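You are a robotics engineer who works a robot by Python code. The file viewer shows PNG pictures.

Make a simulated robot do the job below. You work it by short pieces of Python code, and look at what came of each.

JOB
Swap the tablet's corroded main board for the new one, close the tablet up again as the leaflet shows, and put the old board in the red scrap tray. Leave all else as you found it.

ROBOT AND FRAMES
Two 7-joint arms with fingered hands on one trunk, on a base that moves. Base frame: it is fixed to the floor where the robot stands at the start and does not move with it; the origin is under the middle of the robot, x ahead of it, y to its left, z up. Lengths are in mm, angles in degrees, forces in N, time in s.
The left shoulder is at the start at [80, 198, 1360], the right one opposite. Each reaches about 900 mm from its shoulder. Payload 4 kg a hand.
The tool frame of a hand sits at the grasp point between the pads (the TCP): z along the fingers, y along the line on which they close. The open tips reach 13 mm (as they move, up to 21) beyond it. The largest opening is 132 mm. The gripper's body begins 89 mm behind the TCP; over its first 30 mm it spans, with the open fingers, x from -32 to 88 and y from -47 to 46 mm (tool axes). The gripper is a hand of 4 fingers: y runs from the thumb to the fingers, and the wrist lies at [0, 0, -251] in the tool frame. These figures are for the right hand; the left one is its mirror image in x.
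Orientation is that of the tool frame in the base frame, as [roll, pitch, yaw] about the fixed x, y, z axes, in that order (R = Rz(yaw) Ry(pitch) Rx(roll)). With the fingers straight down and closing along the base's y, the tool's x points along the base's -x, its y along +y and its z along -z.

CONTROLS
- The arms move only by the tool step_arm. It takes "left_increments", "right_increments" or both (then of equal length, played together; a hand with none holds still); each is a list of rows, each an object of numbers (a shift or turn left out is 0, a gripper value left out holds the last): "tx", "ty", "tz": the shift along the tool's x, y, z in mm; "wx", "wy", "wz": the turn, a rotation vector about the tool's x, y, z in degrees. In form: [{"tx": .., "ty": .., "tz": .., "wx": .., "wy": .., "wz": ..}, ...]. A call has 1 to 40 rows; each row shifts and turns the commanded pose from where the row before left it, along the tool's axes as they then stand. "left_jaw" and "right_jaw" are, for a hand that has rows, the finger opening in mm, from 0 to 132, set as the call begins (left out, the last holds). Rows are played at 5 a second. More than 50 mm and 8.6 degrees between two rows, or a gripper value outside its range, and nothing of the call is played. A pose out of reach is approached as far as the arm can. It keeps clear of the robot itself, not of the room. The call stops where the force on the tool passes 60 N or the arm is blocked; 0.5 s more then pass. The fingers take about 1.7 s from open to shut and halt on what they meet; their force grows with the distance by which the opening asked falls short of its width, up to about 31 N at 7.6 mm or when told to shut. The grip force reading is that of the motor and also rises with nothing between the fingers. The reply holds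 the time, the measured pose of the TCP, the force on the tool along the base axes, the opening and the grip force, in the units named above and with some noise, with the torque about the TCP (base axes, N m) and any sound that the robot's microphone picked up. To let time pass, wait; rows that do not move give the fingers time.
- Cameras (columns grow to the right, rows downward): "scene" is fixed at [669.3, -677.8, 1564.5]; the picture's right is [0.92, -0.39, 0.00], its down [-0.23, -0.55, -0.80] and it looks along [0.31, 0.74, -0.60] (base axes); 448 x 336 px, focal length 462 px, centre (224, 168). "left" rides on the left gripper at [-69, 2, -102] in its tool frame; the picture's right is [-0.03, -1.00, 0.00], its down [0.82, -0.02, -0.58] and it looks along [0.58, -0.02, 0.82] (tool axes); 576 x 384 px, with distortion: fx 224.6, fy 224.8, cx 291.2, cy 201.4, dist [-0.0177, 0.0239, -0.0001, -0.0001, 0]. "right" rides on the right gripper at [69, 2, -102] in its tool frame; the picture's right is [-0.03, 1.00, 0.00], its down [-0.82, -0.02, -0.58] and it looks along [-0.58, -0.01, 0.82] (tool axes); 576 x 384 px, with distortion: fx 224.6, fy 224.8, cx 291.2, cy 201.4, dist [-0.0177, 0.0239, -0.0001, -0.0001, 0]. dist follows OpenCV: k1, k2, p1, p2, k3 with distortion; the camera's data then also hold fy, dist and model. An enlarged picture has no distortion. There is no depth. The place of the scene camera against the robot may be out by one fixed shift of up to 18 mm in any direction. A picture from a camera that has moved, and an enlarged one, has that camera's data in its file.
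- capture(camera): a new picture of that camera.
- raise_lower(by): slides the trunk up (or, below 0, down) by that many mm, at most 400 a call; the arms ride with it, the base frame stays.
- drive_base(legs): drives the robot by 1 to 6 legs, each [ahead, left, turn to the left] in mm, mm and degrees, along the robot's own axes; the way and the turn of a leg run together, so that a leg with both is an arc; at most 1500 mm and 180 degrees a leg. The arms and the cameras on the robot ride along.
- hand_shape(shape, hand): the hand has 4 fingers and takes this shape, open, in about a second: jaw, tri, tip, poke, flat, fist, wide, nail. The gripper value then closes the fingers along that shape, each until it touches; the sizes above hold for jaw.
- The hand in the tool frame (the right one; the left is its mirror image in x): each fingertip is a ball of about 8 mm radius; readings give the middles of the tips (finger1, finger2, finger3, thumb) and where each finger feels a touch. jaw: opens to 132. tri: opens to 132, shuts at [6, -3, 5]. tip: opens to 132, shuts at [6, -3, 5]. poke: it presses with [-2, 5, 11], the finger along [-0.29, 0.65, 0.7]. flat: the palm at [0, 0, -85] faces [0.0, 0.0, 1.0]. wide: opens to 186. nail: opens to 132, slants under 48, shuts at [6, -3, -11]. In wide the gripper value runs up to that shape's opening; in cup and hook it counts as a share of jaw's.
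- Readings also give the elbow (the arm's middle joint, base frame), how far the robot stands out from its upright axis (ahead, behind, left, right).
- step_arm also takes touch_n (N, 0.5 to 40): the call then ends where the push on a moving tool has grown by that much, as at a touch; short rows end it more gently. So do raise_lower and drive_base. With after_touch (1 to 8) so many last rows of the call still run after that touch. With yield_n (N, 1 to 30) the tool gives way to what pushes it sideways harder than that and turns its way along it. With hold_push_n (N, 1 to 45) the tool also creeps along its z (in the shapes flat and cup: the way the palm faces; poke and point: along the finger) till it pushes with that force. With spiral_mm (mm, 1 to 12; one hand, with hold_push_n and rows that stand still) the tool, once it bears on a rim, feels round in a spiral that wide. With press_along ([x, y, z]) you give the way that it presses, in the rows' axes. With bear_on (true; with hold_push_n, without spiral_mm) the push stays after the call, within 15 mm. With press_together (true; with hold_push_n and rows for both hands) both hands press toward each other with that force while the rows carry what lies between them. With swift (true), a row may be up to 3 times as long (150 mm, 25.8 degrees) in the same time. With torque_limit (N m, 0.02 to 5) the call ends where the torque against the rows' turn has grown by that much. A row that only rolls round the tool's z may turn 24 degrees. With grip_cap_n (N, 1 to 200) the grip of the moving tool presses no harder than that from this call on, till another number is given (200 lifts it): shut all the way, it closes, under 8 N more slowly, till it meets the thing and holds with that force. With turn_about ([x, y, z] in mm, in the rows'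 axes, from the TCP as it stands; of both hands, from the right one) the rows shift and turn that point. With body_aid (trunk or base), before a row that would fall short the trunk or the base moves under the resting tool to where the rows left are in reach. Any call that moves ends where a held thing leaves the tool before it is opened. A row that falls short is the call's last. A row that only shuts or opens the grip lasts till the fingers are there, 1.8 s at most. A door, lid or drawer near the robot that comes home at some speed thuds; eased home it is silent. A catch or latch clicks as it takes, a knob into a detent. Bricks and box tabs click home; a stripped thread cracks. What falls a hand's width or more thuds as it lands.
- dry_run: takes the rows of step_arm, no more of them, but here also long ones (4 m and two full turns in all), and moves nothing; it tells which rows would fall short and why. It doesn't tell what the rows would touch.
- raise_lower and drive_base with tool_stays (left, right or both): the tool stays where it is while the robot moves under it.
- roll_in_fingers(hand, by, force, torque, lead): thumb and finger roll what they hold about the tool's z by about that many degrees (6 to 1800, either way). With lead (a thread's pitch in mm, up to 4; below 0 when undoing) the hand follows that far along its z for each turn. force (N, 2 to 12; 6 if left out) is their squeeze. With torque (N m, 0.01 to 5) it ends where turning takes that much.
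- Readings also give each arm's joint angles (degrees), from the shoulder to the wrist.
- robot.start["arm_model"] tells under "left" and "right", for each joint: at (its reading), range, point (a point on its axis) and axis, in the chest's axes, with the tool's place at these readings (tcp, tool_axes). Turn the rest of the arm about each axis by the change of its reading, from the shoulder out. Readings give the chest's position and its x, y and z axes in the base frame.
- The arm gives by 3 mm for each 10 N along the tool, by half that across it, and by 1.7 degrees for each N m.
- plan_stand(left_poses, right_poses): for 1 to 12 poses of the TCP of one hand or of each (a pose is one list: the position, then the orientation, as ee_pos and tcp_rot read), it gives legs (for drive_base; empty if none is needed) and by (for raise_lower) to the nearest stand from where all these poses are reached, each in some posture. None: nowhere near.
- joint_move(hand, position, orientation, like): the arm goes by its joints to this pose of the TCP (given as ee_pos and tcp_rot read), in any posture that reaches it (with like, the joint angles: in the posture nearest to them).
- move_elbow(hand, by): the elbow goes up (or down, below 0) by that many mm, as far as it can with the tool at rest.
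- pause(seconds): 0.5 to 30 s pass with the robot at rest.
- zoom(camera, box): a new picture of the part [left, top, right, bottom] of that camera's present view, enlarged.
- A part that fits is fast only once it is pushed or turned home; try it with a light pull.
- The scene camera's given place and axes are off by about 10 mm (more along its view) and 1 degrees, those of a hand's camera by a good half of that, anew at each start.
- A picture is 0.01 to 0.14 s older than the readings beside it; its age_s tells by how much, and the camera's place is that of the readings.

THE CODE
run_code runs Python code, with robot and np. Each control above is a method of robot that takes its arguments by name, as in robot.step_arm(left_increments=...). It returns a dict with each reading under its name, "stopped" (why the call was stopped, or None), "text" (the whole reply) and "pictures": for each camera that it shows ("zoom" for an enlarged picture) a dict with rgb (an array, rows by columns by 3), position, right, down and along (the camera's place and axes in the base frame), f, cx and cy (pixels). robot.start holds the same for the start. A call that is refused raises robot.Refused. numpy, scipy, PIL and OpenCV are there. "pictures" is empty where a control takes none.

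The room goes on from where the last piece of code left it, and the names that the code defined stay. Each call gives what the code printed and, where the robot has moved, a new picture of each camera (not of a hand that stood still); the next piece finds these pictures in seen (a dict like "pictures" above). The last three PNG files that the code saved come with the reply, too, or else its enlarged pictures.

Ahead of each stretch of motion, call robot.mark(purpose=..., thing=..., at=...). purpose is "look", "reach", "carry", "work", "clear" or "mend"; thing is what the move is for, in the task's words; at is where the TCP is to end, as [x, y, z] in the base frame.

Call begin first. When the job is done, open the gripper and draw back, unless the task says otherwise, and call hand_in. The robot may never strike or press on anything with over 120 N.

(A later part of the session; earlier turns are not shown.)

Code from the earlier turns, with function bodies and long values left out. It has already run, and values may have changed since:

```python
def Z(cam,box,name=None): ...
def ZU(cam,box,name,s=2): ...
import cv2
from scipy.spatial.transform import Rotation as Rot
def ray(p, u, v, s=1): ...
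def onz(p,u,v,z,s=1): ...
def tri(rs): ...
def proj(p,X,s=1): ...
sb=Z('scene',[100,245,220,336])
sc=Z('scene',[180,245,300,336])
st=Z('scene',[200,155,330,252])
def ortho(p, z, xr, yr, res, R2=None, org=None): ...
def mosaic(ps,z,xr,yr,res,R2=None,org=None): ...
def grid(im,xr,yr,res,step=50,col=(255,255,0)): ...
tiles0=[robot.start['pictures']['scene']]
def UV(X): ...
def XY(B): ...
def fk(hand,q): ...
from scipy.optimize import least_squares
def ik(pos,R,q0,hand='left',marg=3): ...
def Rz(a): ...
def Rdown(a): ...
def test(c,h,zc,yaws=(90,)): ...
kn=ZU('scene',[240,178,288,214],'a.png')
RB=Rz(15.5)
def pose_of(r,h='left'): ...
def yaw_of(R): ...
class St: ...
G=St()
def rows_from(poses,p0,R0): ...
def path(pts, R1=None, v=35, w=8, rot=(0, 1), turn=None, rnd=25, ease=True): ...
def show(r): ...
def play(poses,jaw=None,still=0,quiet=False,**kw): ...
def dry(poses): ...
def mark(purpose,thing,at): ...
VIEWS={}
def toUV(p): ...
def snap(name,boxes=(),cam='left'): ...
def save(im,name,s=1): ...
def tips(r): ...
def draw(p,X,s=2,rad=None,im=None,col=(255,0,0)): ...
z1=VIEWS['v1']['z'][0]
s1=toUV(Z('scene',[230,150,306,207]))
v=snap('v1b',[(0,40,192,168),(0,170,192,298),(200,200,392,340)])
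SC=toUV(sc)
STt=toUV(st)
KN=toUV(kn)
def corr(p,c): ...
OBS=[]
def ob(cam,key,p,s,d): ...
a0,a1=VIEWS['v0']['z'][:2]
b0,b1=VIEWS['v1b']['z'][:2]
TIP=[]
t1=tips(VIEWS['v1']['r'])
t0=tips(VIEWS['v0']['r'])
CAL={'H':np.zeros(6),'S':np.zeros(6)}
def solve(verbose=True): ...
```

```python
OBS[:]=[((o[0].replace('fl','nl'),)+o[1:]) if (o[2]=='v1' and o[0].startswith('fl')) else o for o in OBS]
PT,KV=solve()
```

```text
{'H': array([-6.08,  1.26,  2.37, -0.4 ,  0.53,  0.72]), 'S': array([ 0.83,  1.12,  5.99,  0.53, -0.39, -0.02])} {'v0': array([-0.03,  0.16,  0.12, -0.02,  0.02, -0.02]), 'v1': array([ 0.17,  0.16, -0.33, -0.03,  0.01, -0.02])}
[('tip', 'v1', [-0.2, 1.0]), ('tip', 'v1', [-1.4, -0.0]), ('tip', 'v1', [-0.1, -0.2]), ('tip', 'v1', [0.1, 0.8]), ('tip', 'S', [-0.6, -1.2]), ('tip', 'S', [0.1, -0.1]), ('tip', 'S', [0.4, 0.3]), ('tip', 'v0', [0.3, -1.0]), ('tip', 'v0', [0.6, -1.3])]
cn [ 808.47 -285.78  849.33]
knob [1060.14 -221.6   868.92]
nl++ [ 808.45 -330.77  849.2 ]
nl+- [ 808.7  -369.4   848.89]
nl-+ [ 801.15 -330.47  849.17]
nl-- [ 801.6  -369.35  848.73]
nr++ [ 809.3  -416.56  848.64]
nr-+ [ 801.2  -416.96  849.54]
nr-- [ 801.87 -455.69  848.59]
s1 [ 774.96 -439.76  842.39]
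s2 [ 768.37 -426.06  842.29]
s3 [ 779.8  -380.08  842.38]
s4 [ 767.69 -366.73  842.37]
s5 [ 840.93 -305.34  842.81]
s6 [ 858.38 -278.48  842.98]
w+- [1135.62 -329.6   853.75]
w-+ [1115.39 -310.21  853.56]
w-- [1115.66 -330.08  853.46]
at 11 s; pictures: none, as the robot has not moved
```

```python
def HC(p): return corr(p,CAL['H'])
def SCc(p): return corr(p,CAL['S'])
print(onz(SCc(KN),433,378,853.5,2))
mark('reach','tablet cover knob',(1060.2,-221.7,868))
r=play(path([(1060.2,-221.7,895),(1060.2,-221.7,876)],v=14),jaw=48)
r=play(path([(1060.2,-221.7,868)],v=4),still=2,touch_n=4)
v=snap('v2',[(192,120,408,264)])
save(v['z'][0],'a.png',2)
s2=toUV(Z('scene',[230,160,306,217]));save(s2,'b.png',2)
print(tips(r),r['chest position'])
```

```text
[1058.53 -223.47  853.5 ]
t 12.5 stop: None | pos [1057.71 -221.73  878.5 ] err [-2.49 -0.03  2.5 ] yaw 269.9 rerr [-0.1  0.3 -0.1] | F [ 0.28 -0.49  0.2 ] T [ 0.03 -0.01  0.  ] | w 46.6 gf 0.0
    left joints allow a turn about the tool's z of: [140.0, -210.0]
t 13.6 stop: None | pos [1057.91 -220.64  869.8 ] err [-2.29  1.06  1.8 ] yaw 269.9 rerr [-0.1  0.3 -0.1] | F [ 0.33 -0.3  -0.1 ] T [ 0.03 -0.02 -0.01] | w 47.0 gf 0.1
    left_mean force: [-0.14, 0.24, -0.16]
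    left joints allow a turn about the tool's z of: [140.0, -210.0]
[[1025.52 -202.49  865.24]
 [1025.85 -238.69  864.8 ]
 [1089.95 -238.6   864.36]
 [1089.82 -202.2   865.1 ]] [360.4, -93.5, 1364.6]
at 14 s; pictures: scene, left, a.png, b.png
```

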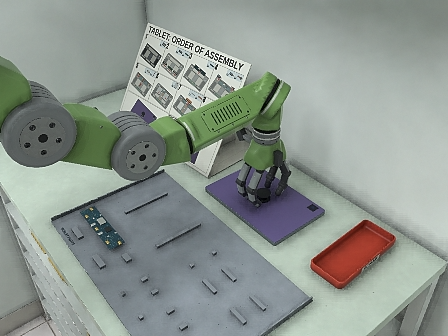

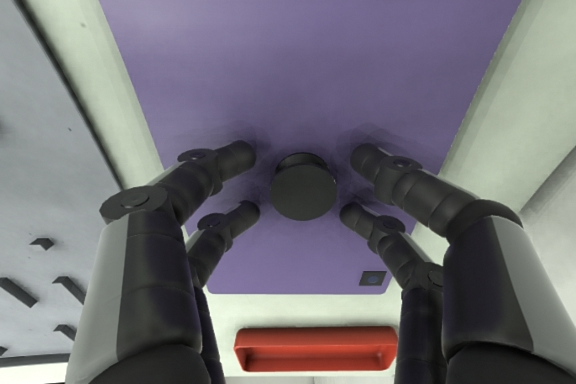

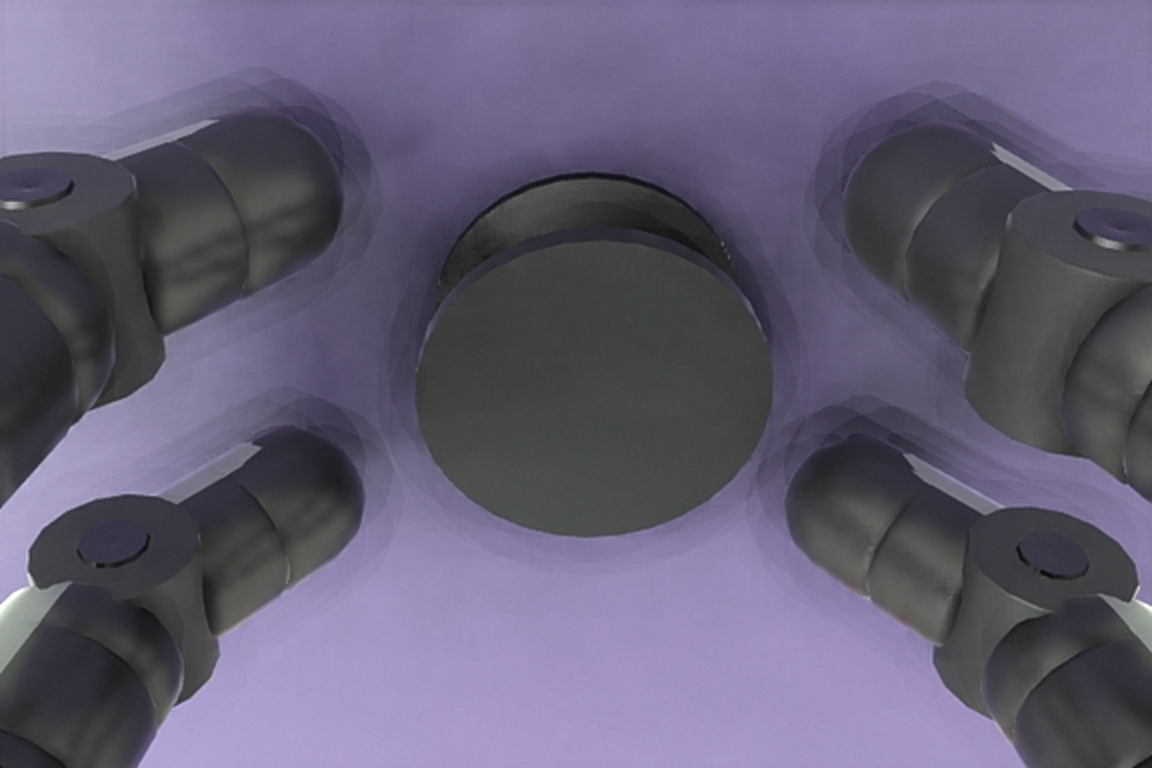

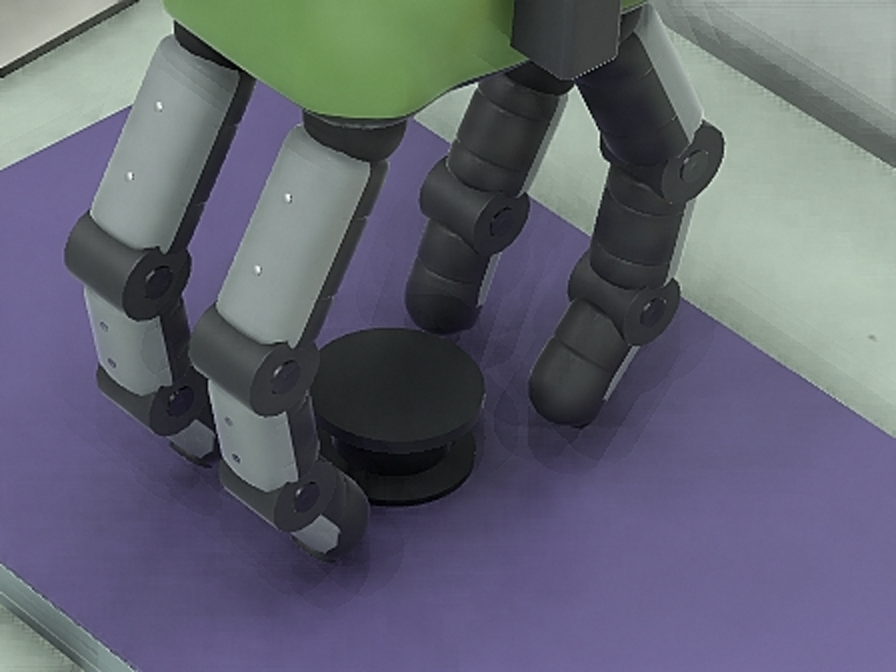

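```python
for r_ in G.log: print(r_['right_ee_pos'],r_['right_tcp_rot'],r_['left_joint angles'],r_['chest position'],r_['robot x, y, heading'])
z2=VIEWS['v2']['z'][0]
ob('H','v2',z2,2,{'knob':(594,384)})
t2=tips(VIEWS['v2']['r'])
for i,uv in enumerate([(260,190),(295,494),(854,503),(927,206)]): TIP.append(('H','v2',z2,*uv,2,t2[i]))
for i,uv in [(2,(567,389)),(3,(444,294))]: TIP.append(('S','S',s2,*uv,2,t2[i]))
PT,KV=solve()
def circ(p,pts,z,s):
    Q=np.array([onz(p,u,v,z,s)[:2] for u,v in pts]);A=np.c_[2*Q,np.ones(len(Q))];c=np.linalg.lstsq(A,(Q**2).sum(1),rcond=None)[0]
    return c[:2],2*np.sqrt(c[2]+c[0]**2+c[1]**2)
for z in (866,868,870,872): print(z,circ(HC(z2),[(416,385),(773,385),(594,241),(594,537)],z,2),circ(HC(z1),[(490,199),(698,199),(594,103),(594,299)],z,2),circ(SCc(KN),[(295,270),(581,277),(438,182),(438,362)],z,2))
```

```text
[452.9, -470.8, 1015.8] [-179.9, -0.1, 125.4] [66.6, 25.4, 24.9, 53.0, 133.0, 130.1, -43.6] [360.4, -93.5, 1364.6] [357.1, -96.4, -54.5]
[453.0, -470.9, 1015.8] [-179.9, -0.1, 125.4] [67.3, 25.6, 20.1, 52.6, 137.9, 122.1, -39.4] [360.5, -93.5, 1364.6] [357.1, -96.4, -54.5]
[453.0, -470.8, 1015.8] [-179.9, -0.1, 125.4] [67.3, 25.8, 19.0, 52.4, 139.0, 120.2, -38.3] [360.4, -93.5, 1364.6] [357.1, -96.4, -54.5]
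{'H': array([-6.19,  1.25,  2.13, -0.33,  0.5 ,  0.52]), 'S': array([ 5.46, -0.04,  6.9 ,  0.48, -0.66,  0.1 ])} {'v0': array([-0.02,  0.14,  0.08, -0.03,  0.01, -0.01]), 'v1': array([-0.01,  0.03, -0.28, -0.  , -0.  , -0.03]), 'v2': array([ 0.35,  0.22, -0.01, -0.02,  0.03,  0.  ])}
[('tip', 'v1', [0.1, 1.1]), ('tip', 'v1', [-1.2, -0.0]), ('tip', 'v1', [-0.0, 0.1]), ('tip', 'v1', [0.2, 1.1]), ('tip', 'S', [-0.2, -0.9]), ('tip', 'S', [0.7, -0.1]), ('tip', 'S', [1.0, 0.4]), ('tip', 'v0', [0.8, -1.1]), ('tip', 'v0', [0.9, -1.4]), ('tip', 'v2', [-1.3, 0.4]), ('tip', 'v2', [-0.8, -0.1]), ('tip', 'v2', [0.3, -0.6]), ('tip', 'v2', [-0.0, -0.3]), ('tip', 'S', [-0.6, -0.6]), ('tip', 'S', [-0.5, 0.3])]
cn [ 808.44 -285.71  850.19]
knob [1059.54 -221.07  869.08]
nl++ [ 808.54 -330.63  850.  ]
nl+- [ 808.89 -369.22  849.65]
nl-+ [ 801.28 -330.31  849.92]
nl-- [ 801.76 -369.23  849.54]
nr++ [ 809.49 -416.45  849.52]
nr-+ [ 801.46 -416.83  850.35]
nr-- [ 802.21 -455.54  849.39]
s1 [ 775.32 -439.62  843.14]
s2 [ 768.74 -425.92  842.99]
s3 [ 780.01 -379.97  843.18]
s4 [ 767.87 -366.67  843.21]
s5 [ 840.89 -305.17  843.57]
s6 [ 858.25 -278.29  843.74]
w+- [1135.2  -328.79  853.53]
w-+ [1114.94 -309.47  853.43]
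w-- [1115.27 -329.31  853.3 ]
866 (array([1059.38, -224.93]), np.float64(37.29967863119692)) (array([1059.74, -223.93]), np.float64(36.77743788843345)) (array([1062.37, -218.17]), np.float64(36.11732541602433))
868 (array([1059.2 , -223.58]), np.float64(36.58036523600052)) (array([1059.7 , -223.11]), np.float64(36.29322216519708)) (array([1060.67, -219.94]), np.float64(36.01330081902468))
870 (array([1059.02, -222.23]), np.float64(35.86105184099636)) (array([1059.65, -222.3 ]), np.float64(35.80900644198926)) (array([1058.97, -221.7 ]), np.float64(35.909276222153935))
872 (array([1058.84, -220.88]), np.float64(35.14173844600786)) (array([1059.6 , -221.48]), np.float64(35.32479071875638)) (array([1057.27, -223.47]), np.float64(35.80525162526244))
at 14 s; pictures: none, as the robot has not moved
```

```python
def rel(d,**k): return path([G.p+np.array(d,float)],**k)
r=play(rel((1.2,-1.2,-1.5)),jaw=0,still=8,grip_cap_n=20)
print(r['left_fingertips'])
v=snap('cover_grip',[(192,120,408,264),(300,230,444,326),(160,230,304,326)])
save(v['z'][0],'a.png',2)
```

```text
t 16.2 stop: None | pos [1059.92 -222.02  868.2 ] err [-1.48  0.88  1.7 ] yaw 269.9 rerr [-0.1  0.3 -0.1] | F [-0.44  0.64 -0.8 ] T [-0.01 -0.02 -0.02] | w 12.0 gf 20.2
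    left_mean force: [0.04, 0.12, -0.08]
    left_touch: [[-15.7, 7.9, 1.1], [17.2, 8.2, 0.9], [15.6, -8.0, 1.3], [-15.1, -8.0, 0.4]]
    left joints allow a turn about the tool's z of: [140.0, -210.0]
[[-18.1, 8.0, 2.1], [18.0, 8.3, 1.9], [18.2, -8.9, 3.0], [-20.1, -8.3, 2.5]]
at 16 s; pictures: scene, left, a.png
```

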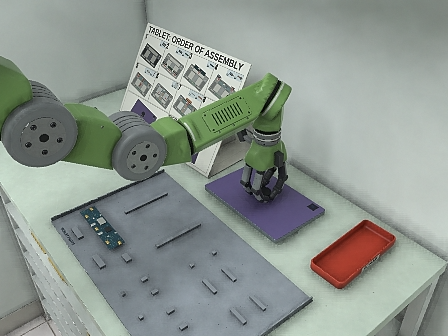

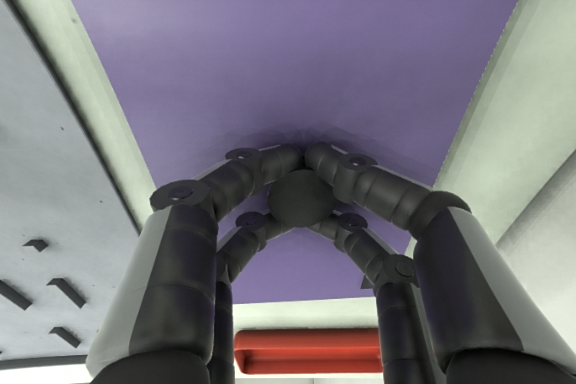

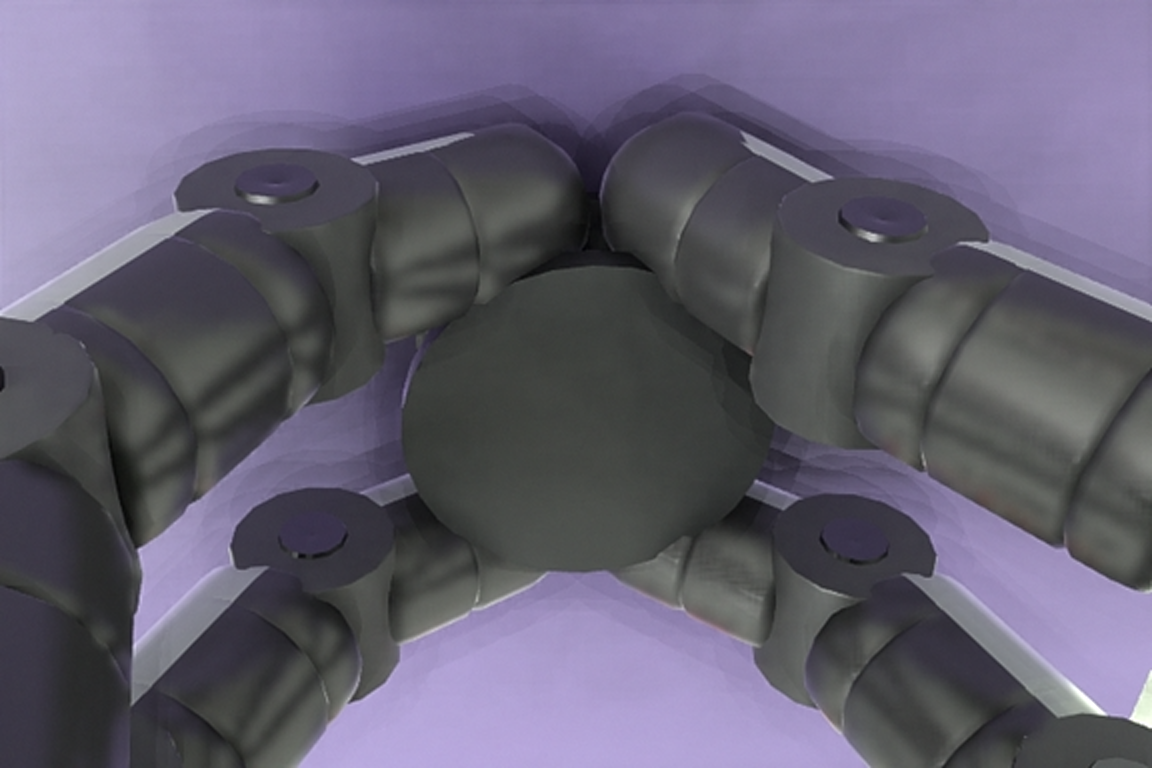

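```python
p=ZU('scene',[200,155,330,252],'a.png')
p=ZU('scene',[245,205,330,252],'b.png')
z3=VIEWS['cover_grip']['z'][0]
for z in (868,870,872,874): print(z,circ(HC(z3),[(403,420),(774,425),(590,266),(570,571)],z,2))
```

```text
868 (array([1059.41, -226.46]), np.float64(37.905578707192554))
870 (array([1059.24, -225.03]), np.float64(37.1422214727219))
872 (array([1059.07, -223.61]), np.float64(36.37886423828021))
874 (array([1058.9 , -222.19]), np.float64(35.615507003838275))
at 16 s; pictures: a.png, b.png
```

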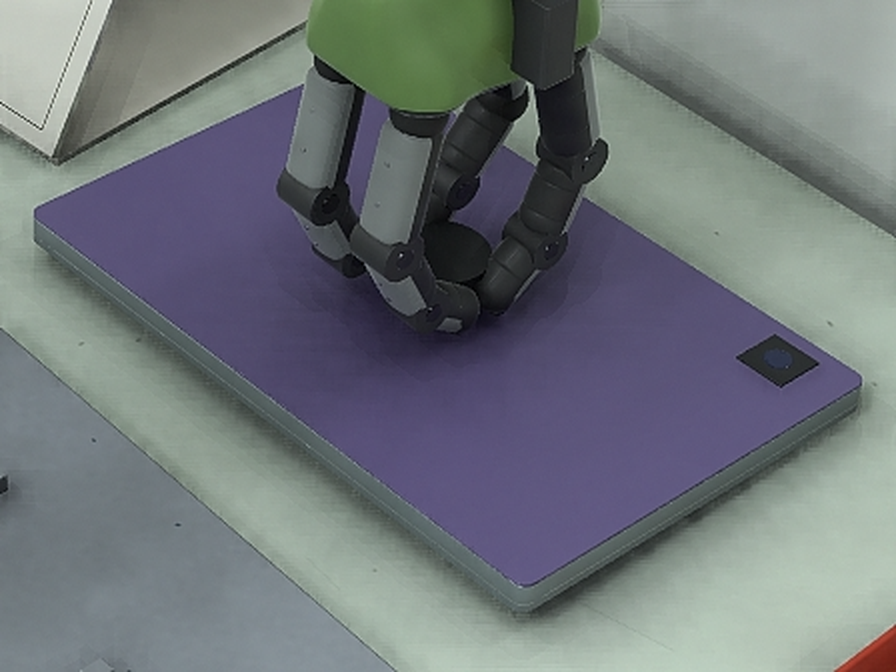

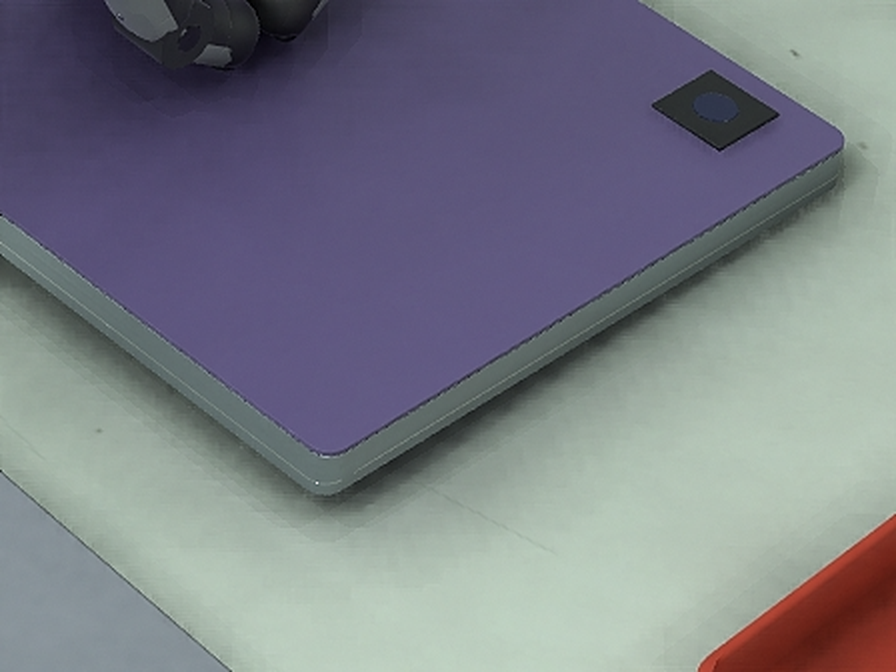

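```python
r=robot.pause(seconds=1.5);G.last=r;show(r);print(r['left_fingertips'])
p=ZU('scene',[245,205,330,252],'a.png')
p=ZU('scene',[196,170,260,218],'b.png')
```

```text
t 17.7 stop: None | pos [1060.04 -221.96  868.4 ] err [-1.36  0.94  1.9 ] yaw 269.9 rerr [-0.1  0.3 -0.1] | F [ 0.33 -0.3  -1.2 ] T [ 0.03 -0.04 -0.04] | w 12.0 gf 19.2
    left_mean force: [0.11, 0.24, -0.62]
    left_touch: [[-16.1, 8.3, 1.5], [16.1, 7.1, 0.5], [16.3, -8.4, 1.9], [-15.9, -7.5, 1.2]]
[[-18.1, 8.0, 2.1], [18.3, 8.6, 2.1], [18.2, -8.9, 3.0], [-20.1, -8.3, 2.5]]
at 18 s; pictures: scene, a.png, b.png
```

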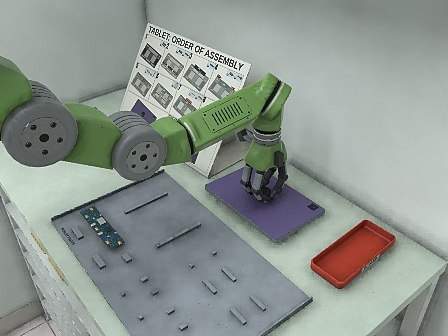

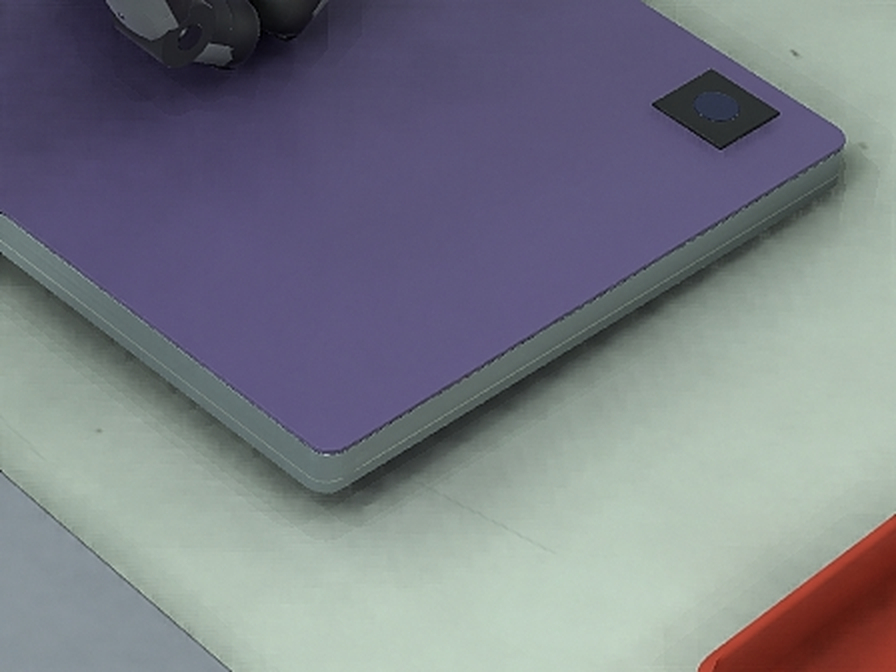

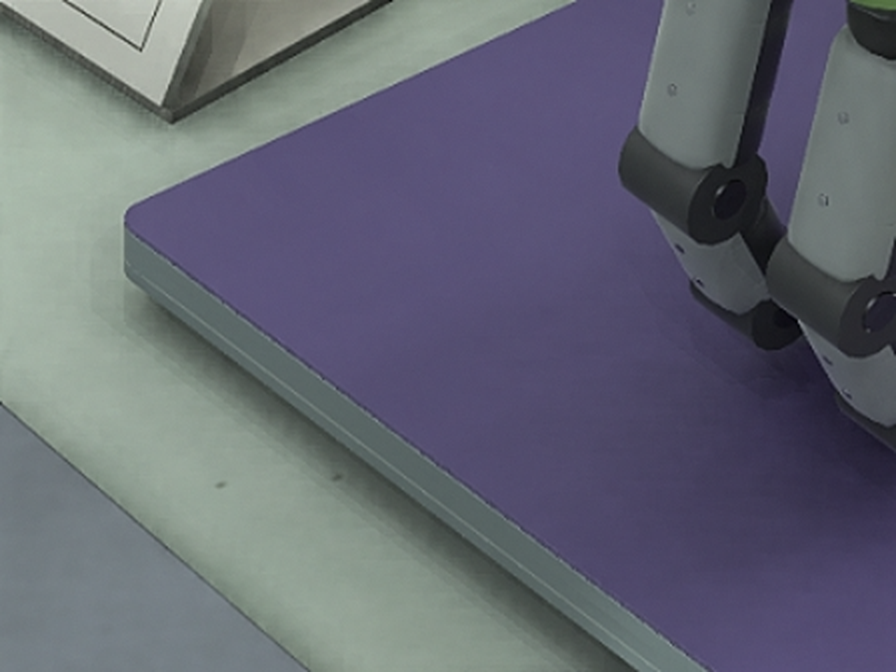

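```python
T0=[toUV(t) for t in tiles0[1:]]
def warp(ps,ref,s=2):
    H,W=ref['rgb'].shape[:2];out=np.zeros((H*s,W*s,3),np.uint8)
    u,v=np.meshgrid((np.arange(W*s)+.5)/s,(np.arange(H*s)+.5)/s)
    x=(u-ref['cx'])/ref['f'];y=(v-ref['cy'])/ref['f']
    for p in ps:
        a=(p['f']*x+p['cx']-.5).astype(np.float32);b=(p['f']*y+p['cy']-.5).astype(np.float32)
        m=(a>0)&(b>0)&(a<p['rgb'].shape[1]-1)&(b<p['rgb'].shape[0]-1)
        out[m]=cv2.remap(p['rgb'],a,b,cv2.INTER_CUBIC)[m]
    return out
rows_=[]
for box in ([258,228,290,252],[198,176,230,200],[300,198,332,222]):
    n=toUV(Z('scene',box)); rows_.append(np.hstack([warp(T0,n,1),n['rgb']]))
save(np.vstack(rows_),'a.png',1.2)
```

```text
at 18 s; pictures: a.png
```

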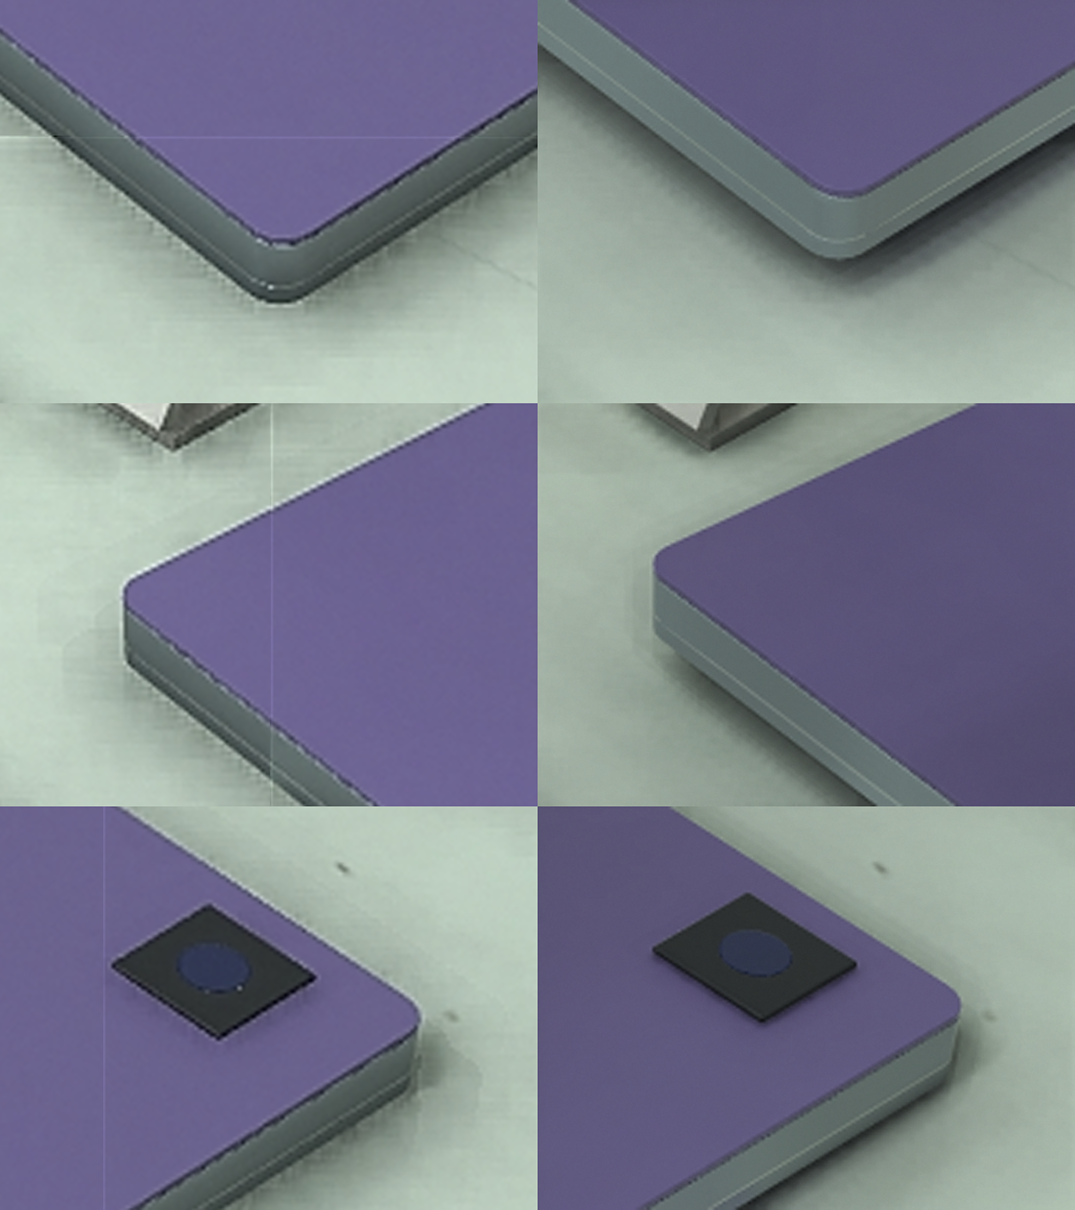

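```python
mark('work','tablet cover',(1060,-222,874))
r=play(rel((0,0,6),v=2,ease=False),still=8)
p=ZU('scene',[200,155,330,252],'a.png')
```

```text
t 20.8 stop: None | pos [1058.68 -221.99  873.5 ] err [-2.72  0.91  1.  ] yaw 269.9 rerr [-0.1  0.3 -0.1] | F [-0.4   0.42 -4.7 ] T [ 0.02 -0.01 -0.02] | w 12.0 gf 19.9
    left_mean force: [-0.17, 0.15, -4.87]
    left_touch: [[-16.1, 8.1, 0.9], [17.0, 7.3, 0.6], [16.6, -7.9, 0.8], [-16.0, -7.9, 1.0]]
    left joints allow a turn about the tool's z of: [140.0, -210.0]
at 21 s; pictures: scene, left, a.png
```

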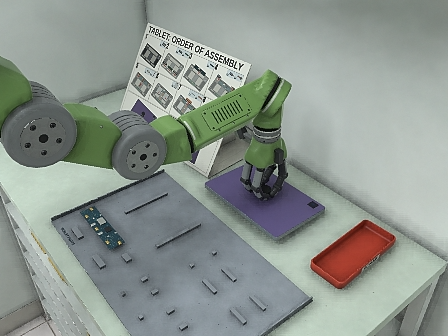

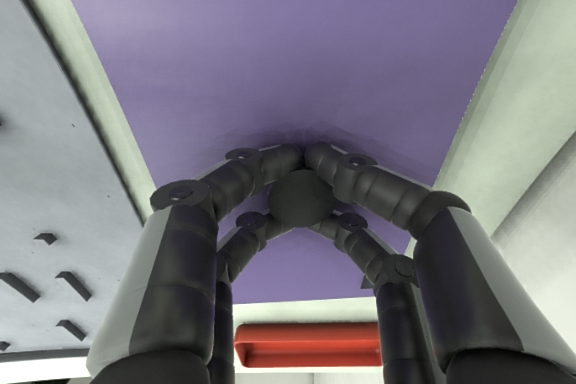

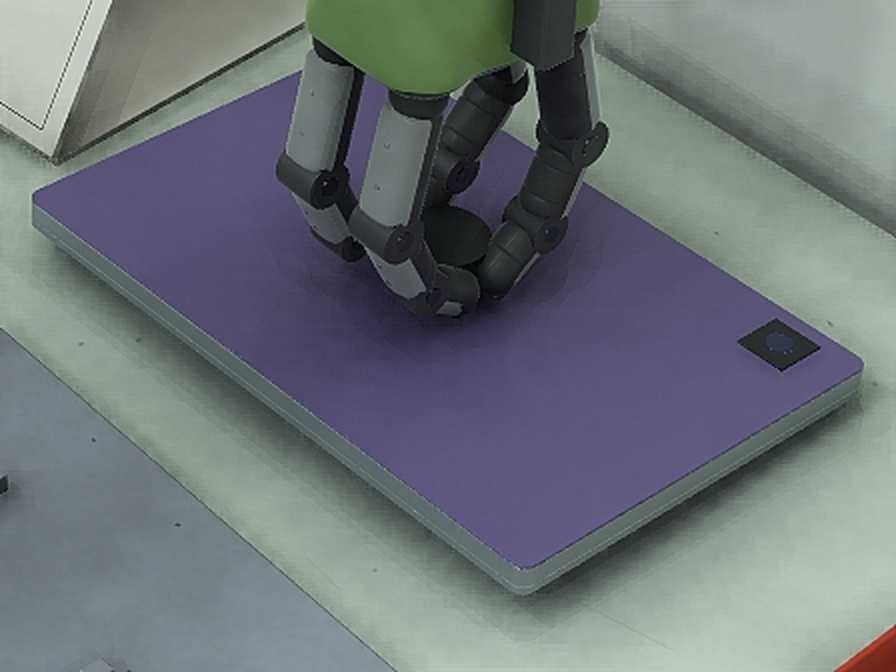

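```python
for i in range(2):
    r=robot.pause(seconds=2);G.last=r;show(r);print(r['left_fingertips'])
p=ZU('scene',[200,175,275,250],'a.png')
p=ZU('scene',[262,190,337,250],'b.png')
v=snap('cover_lift',[(380,0,576,200),(60,0,260,200)])
save(np.hstack([v['z'][1]['rgb'],v['z'][0]['rgb']]),'c.png')
```

```text
t 22.8 stop: None | pos [1058.31 -221.06  874.6 ] err [-3.09  1.84  2.1 ] yaw 269.9 rerr [-0.1  0.3 -0.1] | F [ 0.27  0.24 -5.  ] T [0.01 0.02 0.01] | w 11.9 gf 20.1
    left_mean force: [0.01, -0.11, -5.1]
    left_touch: [[-16.2, 8.0, 1.0], [17.6, 8.1, 0.4], [16.3, -7.4, 1.0], [-15.3, -7.9, 1.0]]
[[-18.1, 8.0, 2.1], [18.3, 8.6, 2.1], [18.2, -8.9, 3.0], [-20.1, -8.3, 2.5]]
t 24.8 stop: None | pos [1058.31 -221.06  874.6 ] err [-3.09  1.84  2.1 ] yaw 269.9 rerr [-0.1  0.3 -0.1] | F [ 0.37  0.21 -4.1 ] T [0.01 0.01 0.  ] | w 11.9 gf 19.9
    left_mean force: [-0.08, -0.17, -4.94]
    left_touch: [[-16.0, 8.3, 0.9], [17.4, 8.3, 1.1], [16.1, -7.5, 1.5], [-15.9, -8.6, 1.3]]
[[-18.1, 8.0, 2.1], [18.3, 8.6, 2.1], [18.2, -8.9, 3.0], [-20.1, -8.3, 2.5]]
at 25 s; pictures: scene, a.png, b.png, c.png
```

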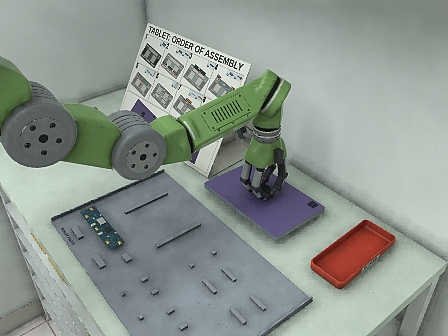

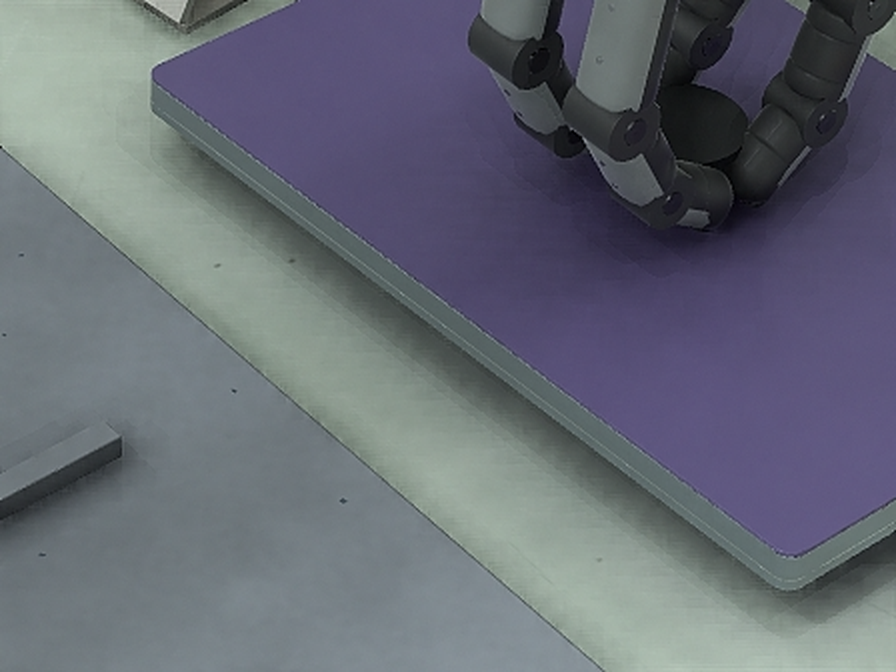

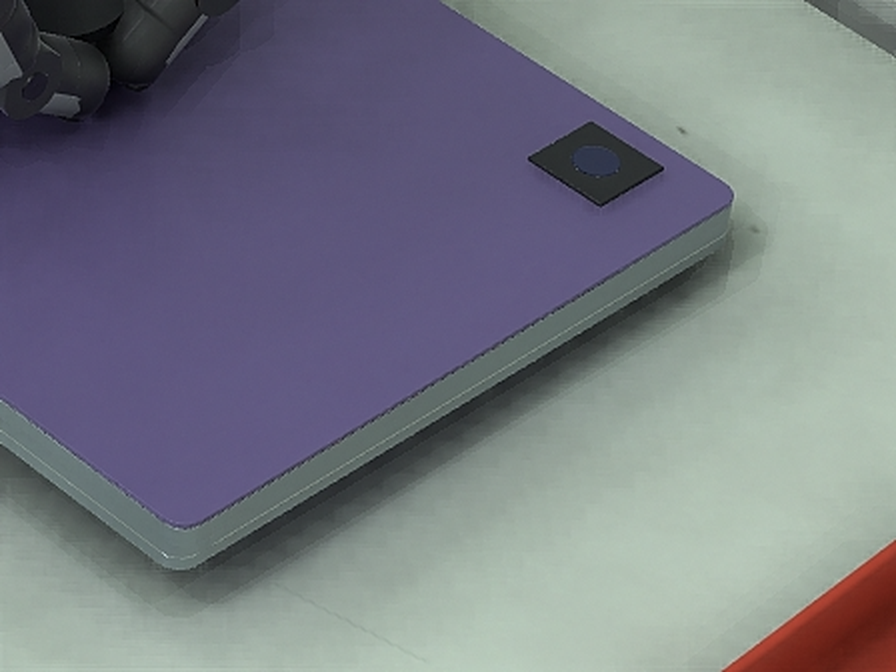

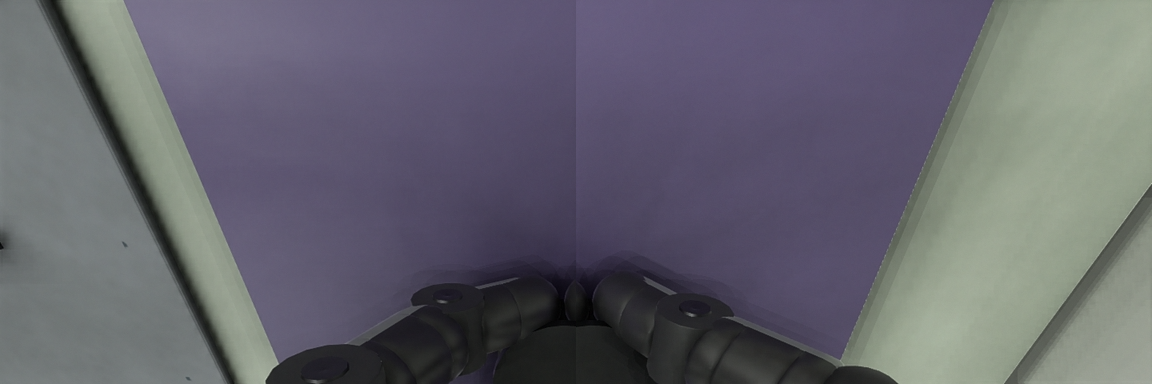

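```python
from scipy.ndimage import map_coordinates
def projN(p,X):
    v=np.asarray(X,float)-p['position']; z=v@p['along'];x=v@p['right']/z;y=v@p['down']/z
    if 'dist' in p and p['dist'] is not None:
        k=p['dist'];r2=x*x+y*y;g=1+k[0]*r2+k[1]*r2*r2;x,y=x*g,y*g
    return np.stack([p['f']*x+p['cx'],p.get('fy',p['f'])*y+p['cy']],-1)
def purple(p):
    a=p['rgb'].astype(float); return (a[...,2]-a[...,1])/(a.sum(-1)/3+20)
def rect_edges(p,pose,size,F,srch=12,thr=0.1):
    # F: feature image, high inside
    R=Rot.from_rotvec(np.radians(pose[3:])).as_matrix();out=[];H,W=F.shape
    for ax,sg in ((0,1),(0,-1),(1,1),(1,-1)):
        for t in np.linspace(-.9,.9,40):
            l=np.zeros(3);l[ax]=sg*size[ax]/2;l[1-ax]=t*size[1-ax]/2
            e=np.zeros(3);e[1-ax]=1;o=np.zeros(3);o[ax]=sg
            a,b,c=projN(p,[pose[:3]+R@l,pose[:3]+R@(l+e),pose[:3]+R@(l+o)])
            d=(b-a)/np.linalg.norm(b-a);n=np.array([-d[1],d[0]]);n*=np.sign(n@(c-a))
            s=np.arange(-srch,srch,0.25);Q=a+s[:,None]*n
            if Q.min()<1 or Q[:,0].max()>W-2 or Q[:,1].max()>H-2: continue
            f=map_coordinates(F,[Q[:,1]-.5,Q[:,0]-.5],order=1)
            g=f[:-12]-f[12:];i=np.argmax(g)
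            if g[i]<thr or i<4 or i>len(g)-5: continue
            lo,hi=f[i+12],f[i];seg=f[i:i+13];j=np.sum((seg-lo)/(hi-lo))-0.5
            out.append((ax,sg,a+(s[i]+j*.25)*n))
    return out
def fit_rect(ps,pose,size,free,feat=purple,srch=(12,5),thr=0.1):
    x=np.r_[pose,size].astype(float)
    for sr in srch:
        E=[(p,rect_edges(p,x[:6],x[6:],feat(p),sr,thr)) for p in ps]
        def f(y):
            xx=x.copy();xx[free]=y;R=Rot.from_rotvec(np.radians(xx[3:6])).as_matrix();r=[]
            for p,es in E:
                for ax,sg,uv in es:
                    o,d=ray(p,*uv);l=np.zeros(3);l[ax]=sg*xx[6+ax]/2
                    n=np.cross(d,R[:,1-ax]);r.append((xx[:3]+R@l-o)@n/np.linalg.norm(n))
            return np.array(r)
        s=least_squares(f,x[free],loss='soft_l1',f_scale=0.2);x[free]=s.x
    return x,len(s.fun),float(np.median(np.abs(s.fun)))
x0=fit_rect([SCc(STt)],[1059,-222,852.8,0,0,0],[165,247],[0,1,5,6,7]);print(x0)
print(fit_rect([HC(VIEWS['v2']['full'])],x0[0][:6],x0[0][6:],[0,1,2,3,4,5]))
print(fit_rect([HC(VIEWS['v1']['full'])],x0[0][:6],x0[0][6:],[0,1,2,3,4,5]))
TS=x0[0][6:]
sn=toUV(Z('scene',[200,155,330,252]))
print(fit_rect([SCc(sn),HC(VIEWS['cover_lift']['full'])],[1059,-222,863,0,2,1],TS,[0,1,2,3,4,5],srch=(15,8,4)))
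print(fit_rect([SCc(sn)],[1059,-222,863,0,2,1],TS,[0,1,2,3,4,5],srch=(15,8,4)))
```

```text
(array([1057.82, -223.03,  852.8 ,    0.  ,    0.  ,    1.07,  163.03,  246.63]), 160, 0.1080480619583965)
(array([1059.05, -223.22,  851.35,    0.55,   -0.41,    0.77,  163.03,  246.63]), 77, 0.03515799306193434)
(array([1059.62, -222.94,  851.87,    0.63,   -0.56,    0.74,  163.03,  246.63]), 84, 0.08846499396224634)
(array([1058.17, -221.06,  862.59,   -0.17,    2.77,    1.95,  163.03,  246.63]), 205, 0.14317140924534588)
(array([1055.59, -223.66,  865.64,   -0.46,    3.05,    1.93,  163.03,  246.63]), 141, 0.04904592017595988)
at 25 s; pictures: 115_zoom.png
```

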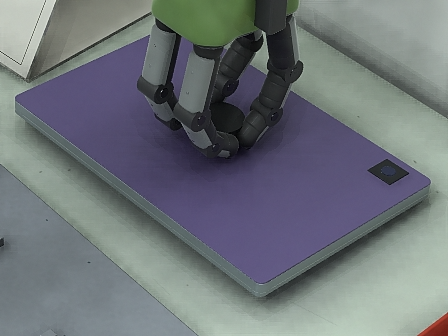

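```python
def P6(p,R): return [float(x) for x in np.r_[XY(p),Rot.from_matrix(RB@R).as_euler('xyz',degrees=True)]]
for U in (1059,1034):
    rr=robot.plan_stand(left_poses=[P6((U,-243,870),Rdown(270))],right_poses=[P6((U,-338,836),Rdown(270))]);print(U,rr['text'])
print([onz(HC(a0),u,v,840,2) for u,v in [(1150,395),(1022,765)]],[onz(HC(a1),u,v,840,2) for u,v in [(1120,0),(858,765)]])
print('mat far edge',[onz(HC(b0),u,v,843,1.5) for u,v in [(438,0),(650,555)]])
pq=toUV(Z('right',[260,0,500,160]));save(pq,'a.png',2)
print(pq['position'])
```

```text
1059 legs: None
by: None
1034 legs: None
by: None
[array([ 602.54, -490.85,  840.  ]), array([ 600.89, -389.  ,  840.  ])] [array([ 602.22, -472.11,  840.  ]), array([ 595.4, -120.7,  840. ])]
mat far edge [array([ 938.73, -164.32,  843.  ]), array([ 938.74, -250.4 ,  843.  ])]
[ 289.17 -509.82 1120.2 ]
at 25 s; pictures: scene, a.png
```

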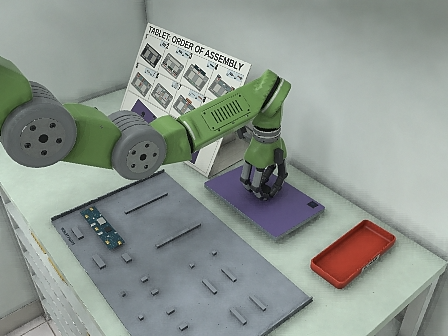

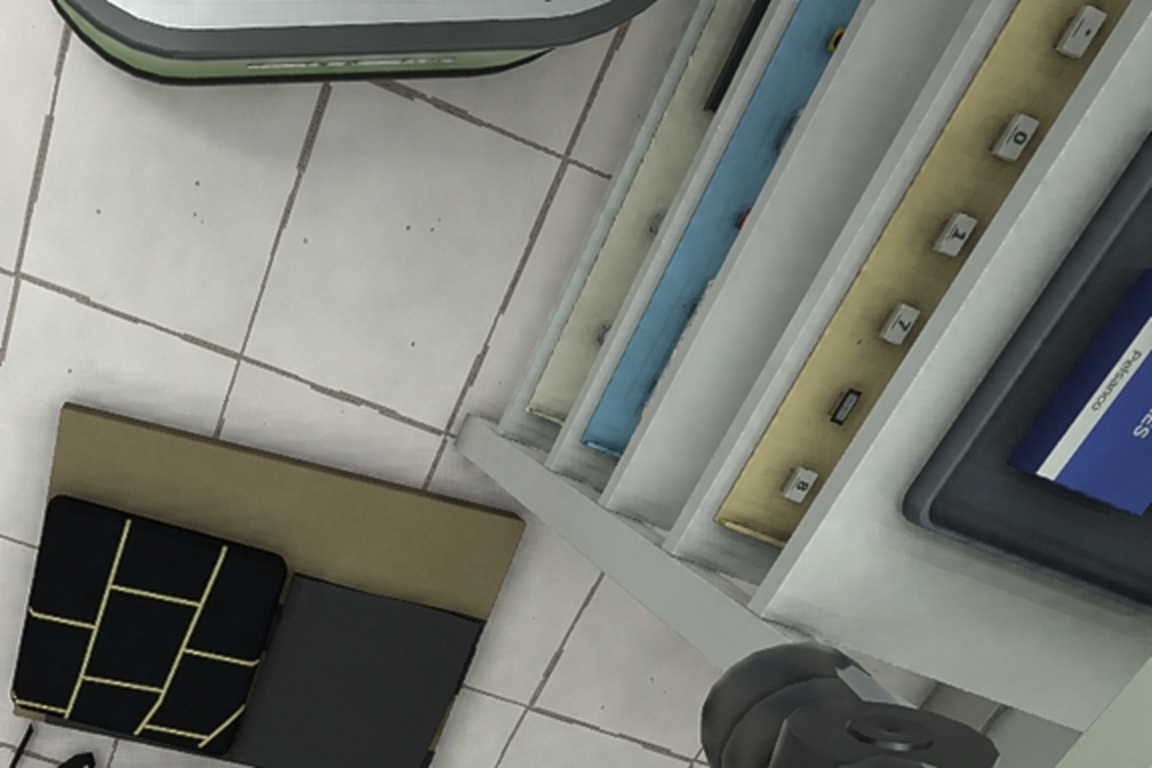

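```python
print([onz(pq,u,v,0,2) for u,v in [(457,441),(468,414)]])
o=onz(pq,468,414,0,2)
for uv in [(497,430),(548,465),(600,503),(663,547),(752,608)]:
    a,d=ray(pq,*uv,2);print(a+d*(o[1]-a[1])/d[1])
cB=np.array([318.6,-188.3,0])
print('base in robot frame',[Rz(70)@(onz(pq,u,v,z,2)-cB) for u,v,z in [(200,85,15),(450,76,15),(200,59,230),(500,49,230),(52,5,15),(650,2,230)]])
def ik2(hand,t,a,c,h,zc,q0):
    pos=Rz(-h)@(np.array(t)-np.array([c[0],c[1],zc]));R=Rz(-h)@(Rdown(a) if np.isscalar(a) else a)
    q,e=ik(pos,R,np.array(q0,float),hand);return q,e
for U in (1040,1059):
  for zc in (1230,1180):
    for hand,t,q0 in (('left',(U,-243,870),[-14,50,5,30,140,110,-40]),('right',(U,-338,836),[-14,50,5,30,140,110,117])):
        q,e=ik2(hand,t,270,(355,-285),0,zc,q0);p,R,pts=fk(hand,q)
        ax6=None
        print(U,zc,hand,q.round(),round(e,1),'elbow',pts[3]+[355,-285,zc])
```

```text
[array([ 621.43, -591.2 ,    0.  ]), array([ 620.32, -567.37,    0.  ])]
[ 632.07 -567.37   63.34]
[ 626.2  -567.37  231.08]
[ 615.4  -567.37  374.92]
[ 610.47 -567.37  491.27]
[ 607.63 -567.37  606.01]
base in robot frame [array([215.45, -96.59,  15.  ]), array([215.06, 101.28,  15.  ]), array([ 217.55, -104.57,  230.  ]), array([217.63,  84.57, 230.  ]), array([ 164.65, -210.41,   15.  ]), array([197.68, 173.79, 230.  ])]
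1040 1230 left [-14.  63.   6.  28. 140. 118. -26.] 0.0 elbow [ 742.49 -166.65 1124.62]
1040 1230 right [-13.  64.  12.   8. 148. 102. -18.] 0.0 elbow [ 747.79 -407.72 1151.71]
1040 1180 left [-14.  62.  13.  28. 134. 128. -31.] 0.0 elbow [ 743.85 -167.   1091.77]
1040 1180 right [-13.  61.  24.   5. 145. 110. -22.] 0.0 elbow [ 743.05 -408.85 1121.85]
1059 1230 left [-14.  80. -12.  19. 147. 104. -19.] 3.9 elbow [ 759.02 -168.37 1173.24]
1059 1230 right [-13.  77. -12.  19. 150.  99. -17.] 6.5 elbow [ 756.91 -407.89 1155.62]
1059 1180 left [-14.  83.  -9.  19. 143. 113. -23.] 0.0 elbow [ 761.75 -169.05 1144.32]
1059 1180 right [-13.  82. -12.  19. 146. 107. -21.] 0.8 elbow [ 761.56 -406.81 1131.49]
at 25 s; pictures: none, as the robot has not moved
```

```python
dR=Rot.from_rotvec(np.radians([0,0,0.9])).as_matrix()@Rot.from_rotvec(np.radians([-0.2,2.85,1.95])).as_matrix().T
mark('carry','tablet',(1044,-237,876))
r=play(rel((-15,-15,2),R1=dR@G.R,v=8))
r=robot.hand_shape(shape='wide',hand='right');print(r['right_fingertips'],r['right_grip_width'])
r=robot.raise_lower(by=-130,tool_stays='left');G.last=r;show(r);print(r['chest position'],pose_of(r,'right')[0],r['left_joint angles'],UV(r['left_elbow']))
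```

```text
t 26.0 stop: None | pos [1044.75 -237.43  875.6 ] err [-1.65  0.47  1.1 ] yaw 269.1 rerr [-0.25 -0.05  0.14] | F [-0.19 -0.67 -4.2 ] T [ 0.02 -0.01 -0.01] | w 11.9 gf 20.3
    left_touch: [[-17.1, 7.7, 1.6], [17.4, 7.4, 0.9], [16.5, -8.0, 0.6], [-16.1, -8.0, 0.3]]
    left joints allow a turn about the tool's z of: [140.0, -210.0]
[[18.4, 102.3, -12.6], [-17.9, 102.1, -11.9], [-18.3, -102.2, -12.7], [18.1, -101.0, -14.0]] 186.1
t 30.9 stop: None | pos [1045.06 -236.69  877.  ] err [-1.34  1.21  2.5 ] yaw 269.1 rerr [-0.15  0.05  0.14] | F [-0.06  0.54 -4.5 ] T [-0.   -0.01  0.  ] | w 11.6 gf 19.9
    left_touch: [[-16.4, 7.9, 1.3], [17.0, 8.0, 1.4], [15.5, -7.6, 1.9], [-16.1, -8.8, 1.2]]
    right hand out of reach, approached as far as the arm can: row 1
[361.6, -94.1, 1287.9] [ 310.19 -575.11  923.7 ] [65.3, 18.5, 30.0, 64.4, 124.3, 142.1, -51.7] [ 736.92 -209.87 1042.9 ]
at 31 s; pictures: scene, right, left
```

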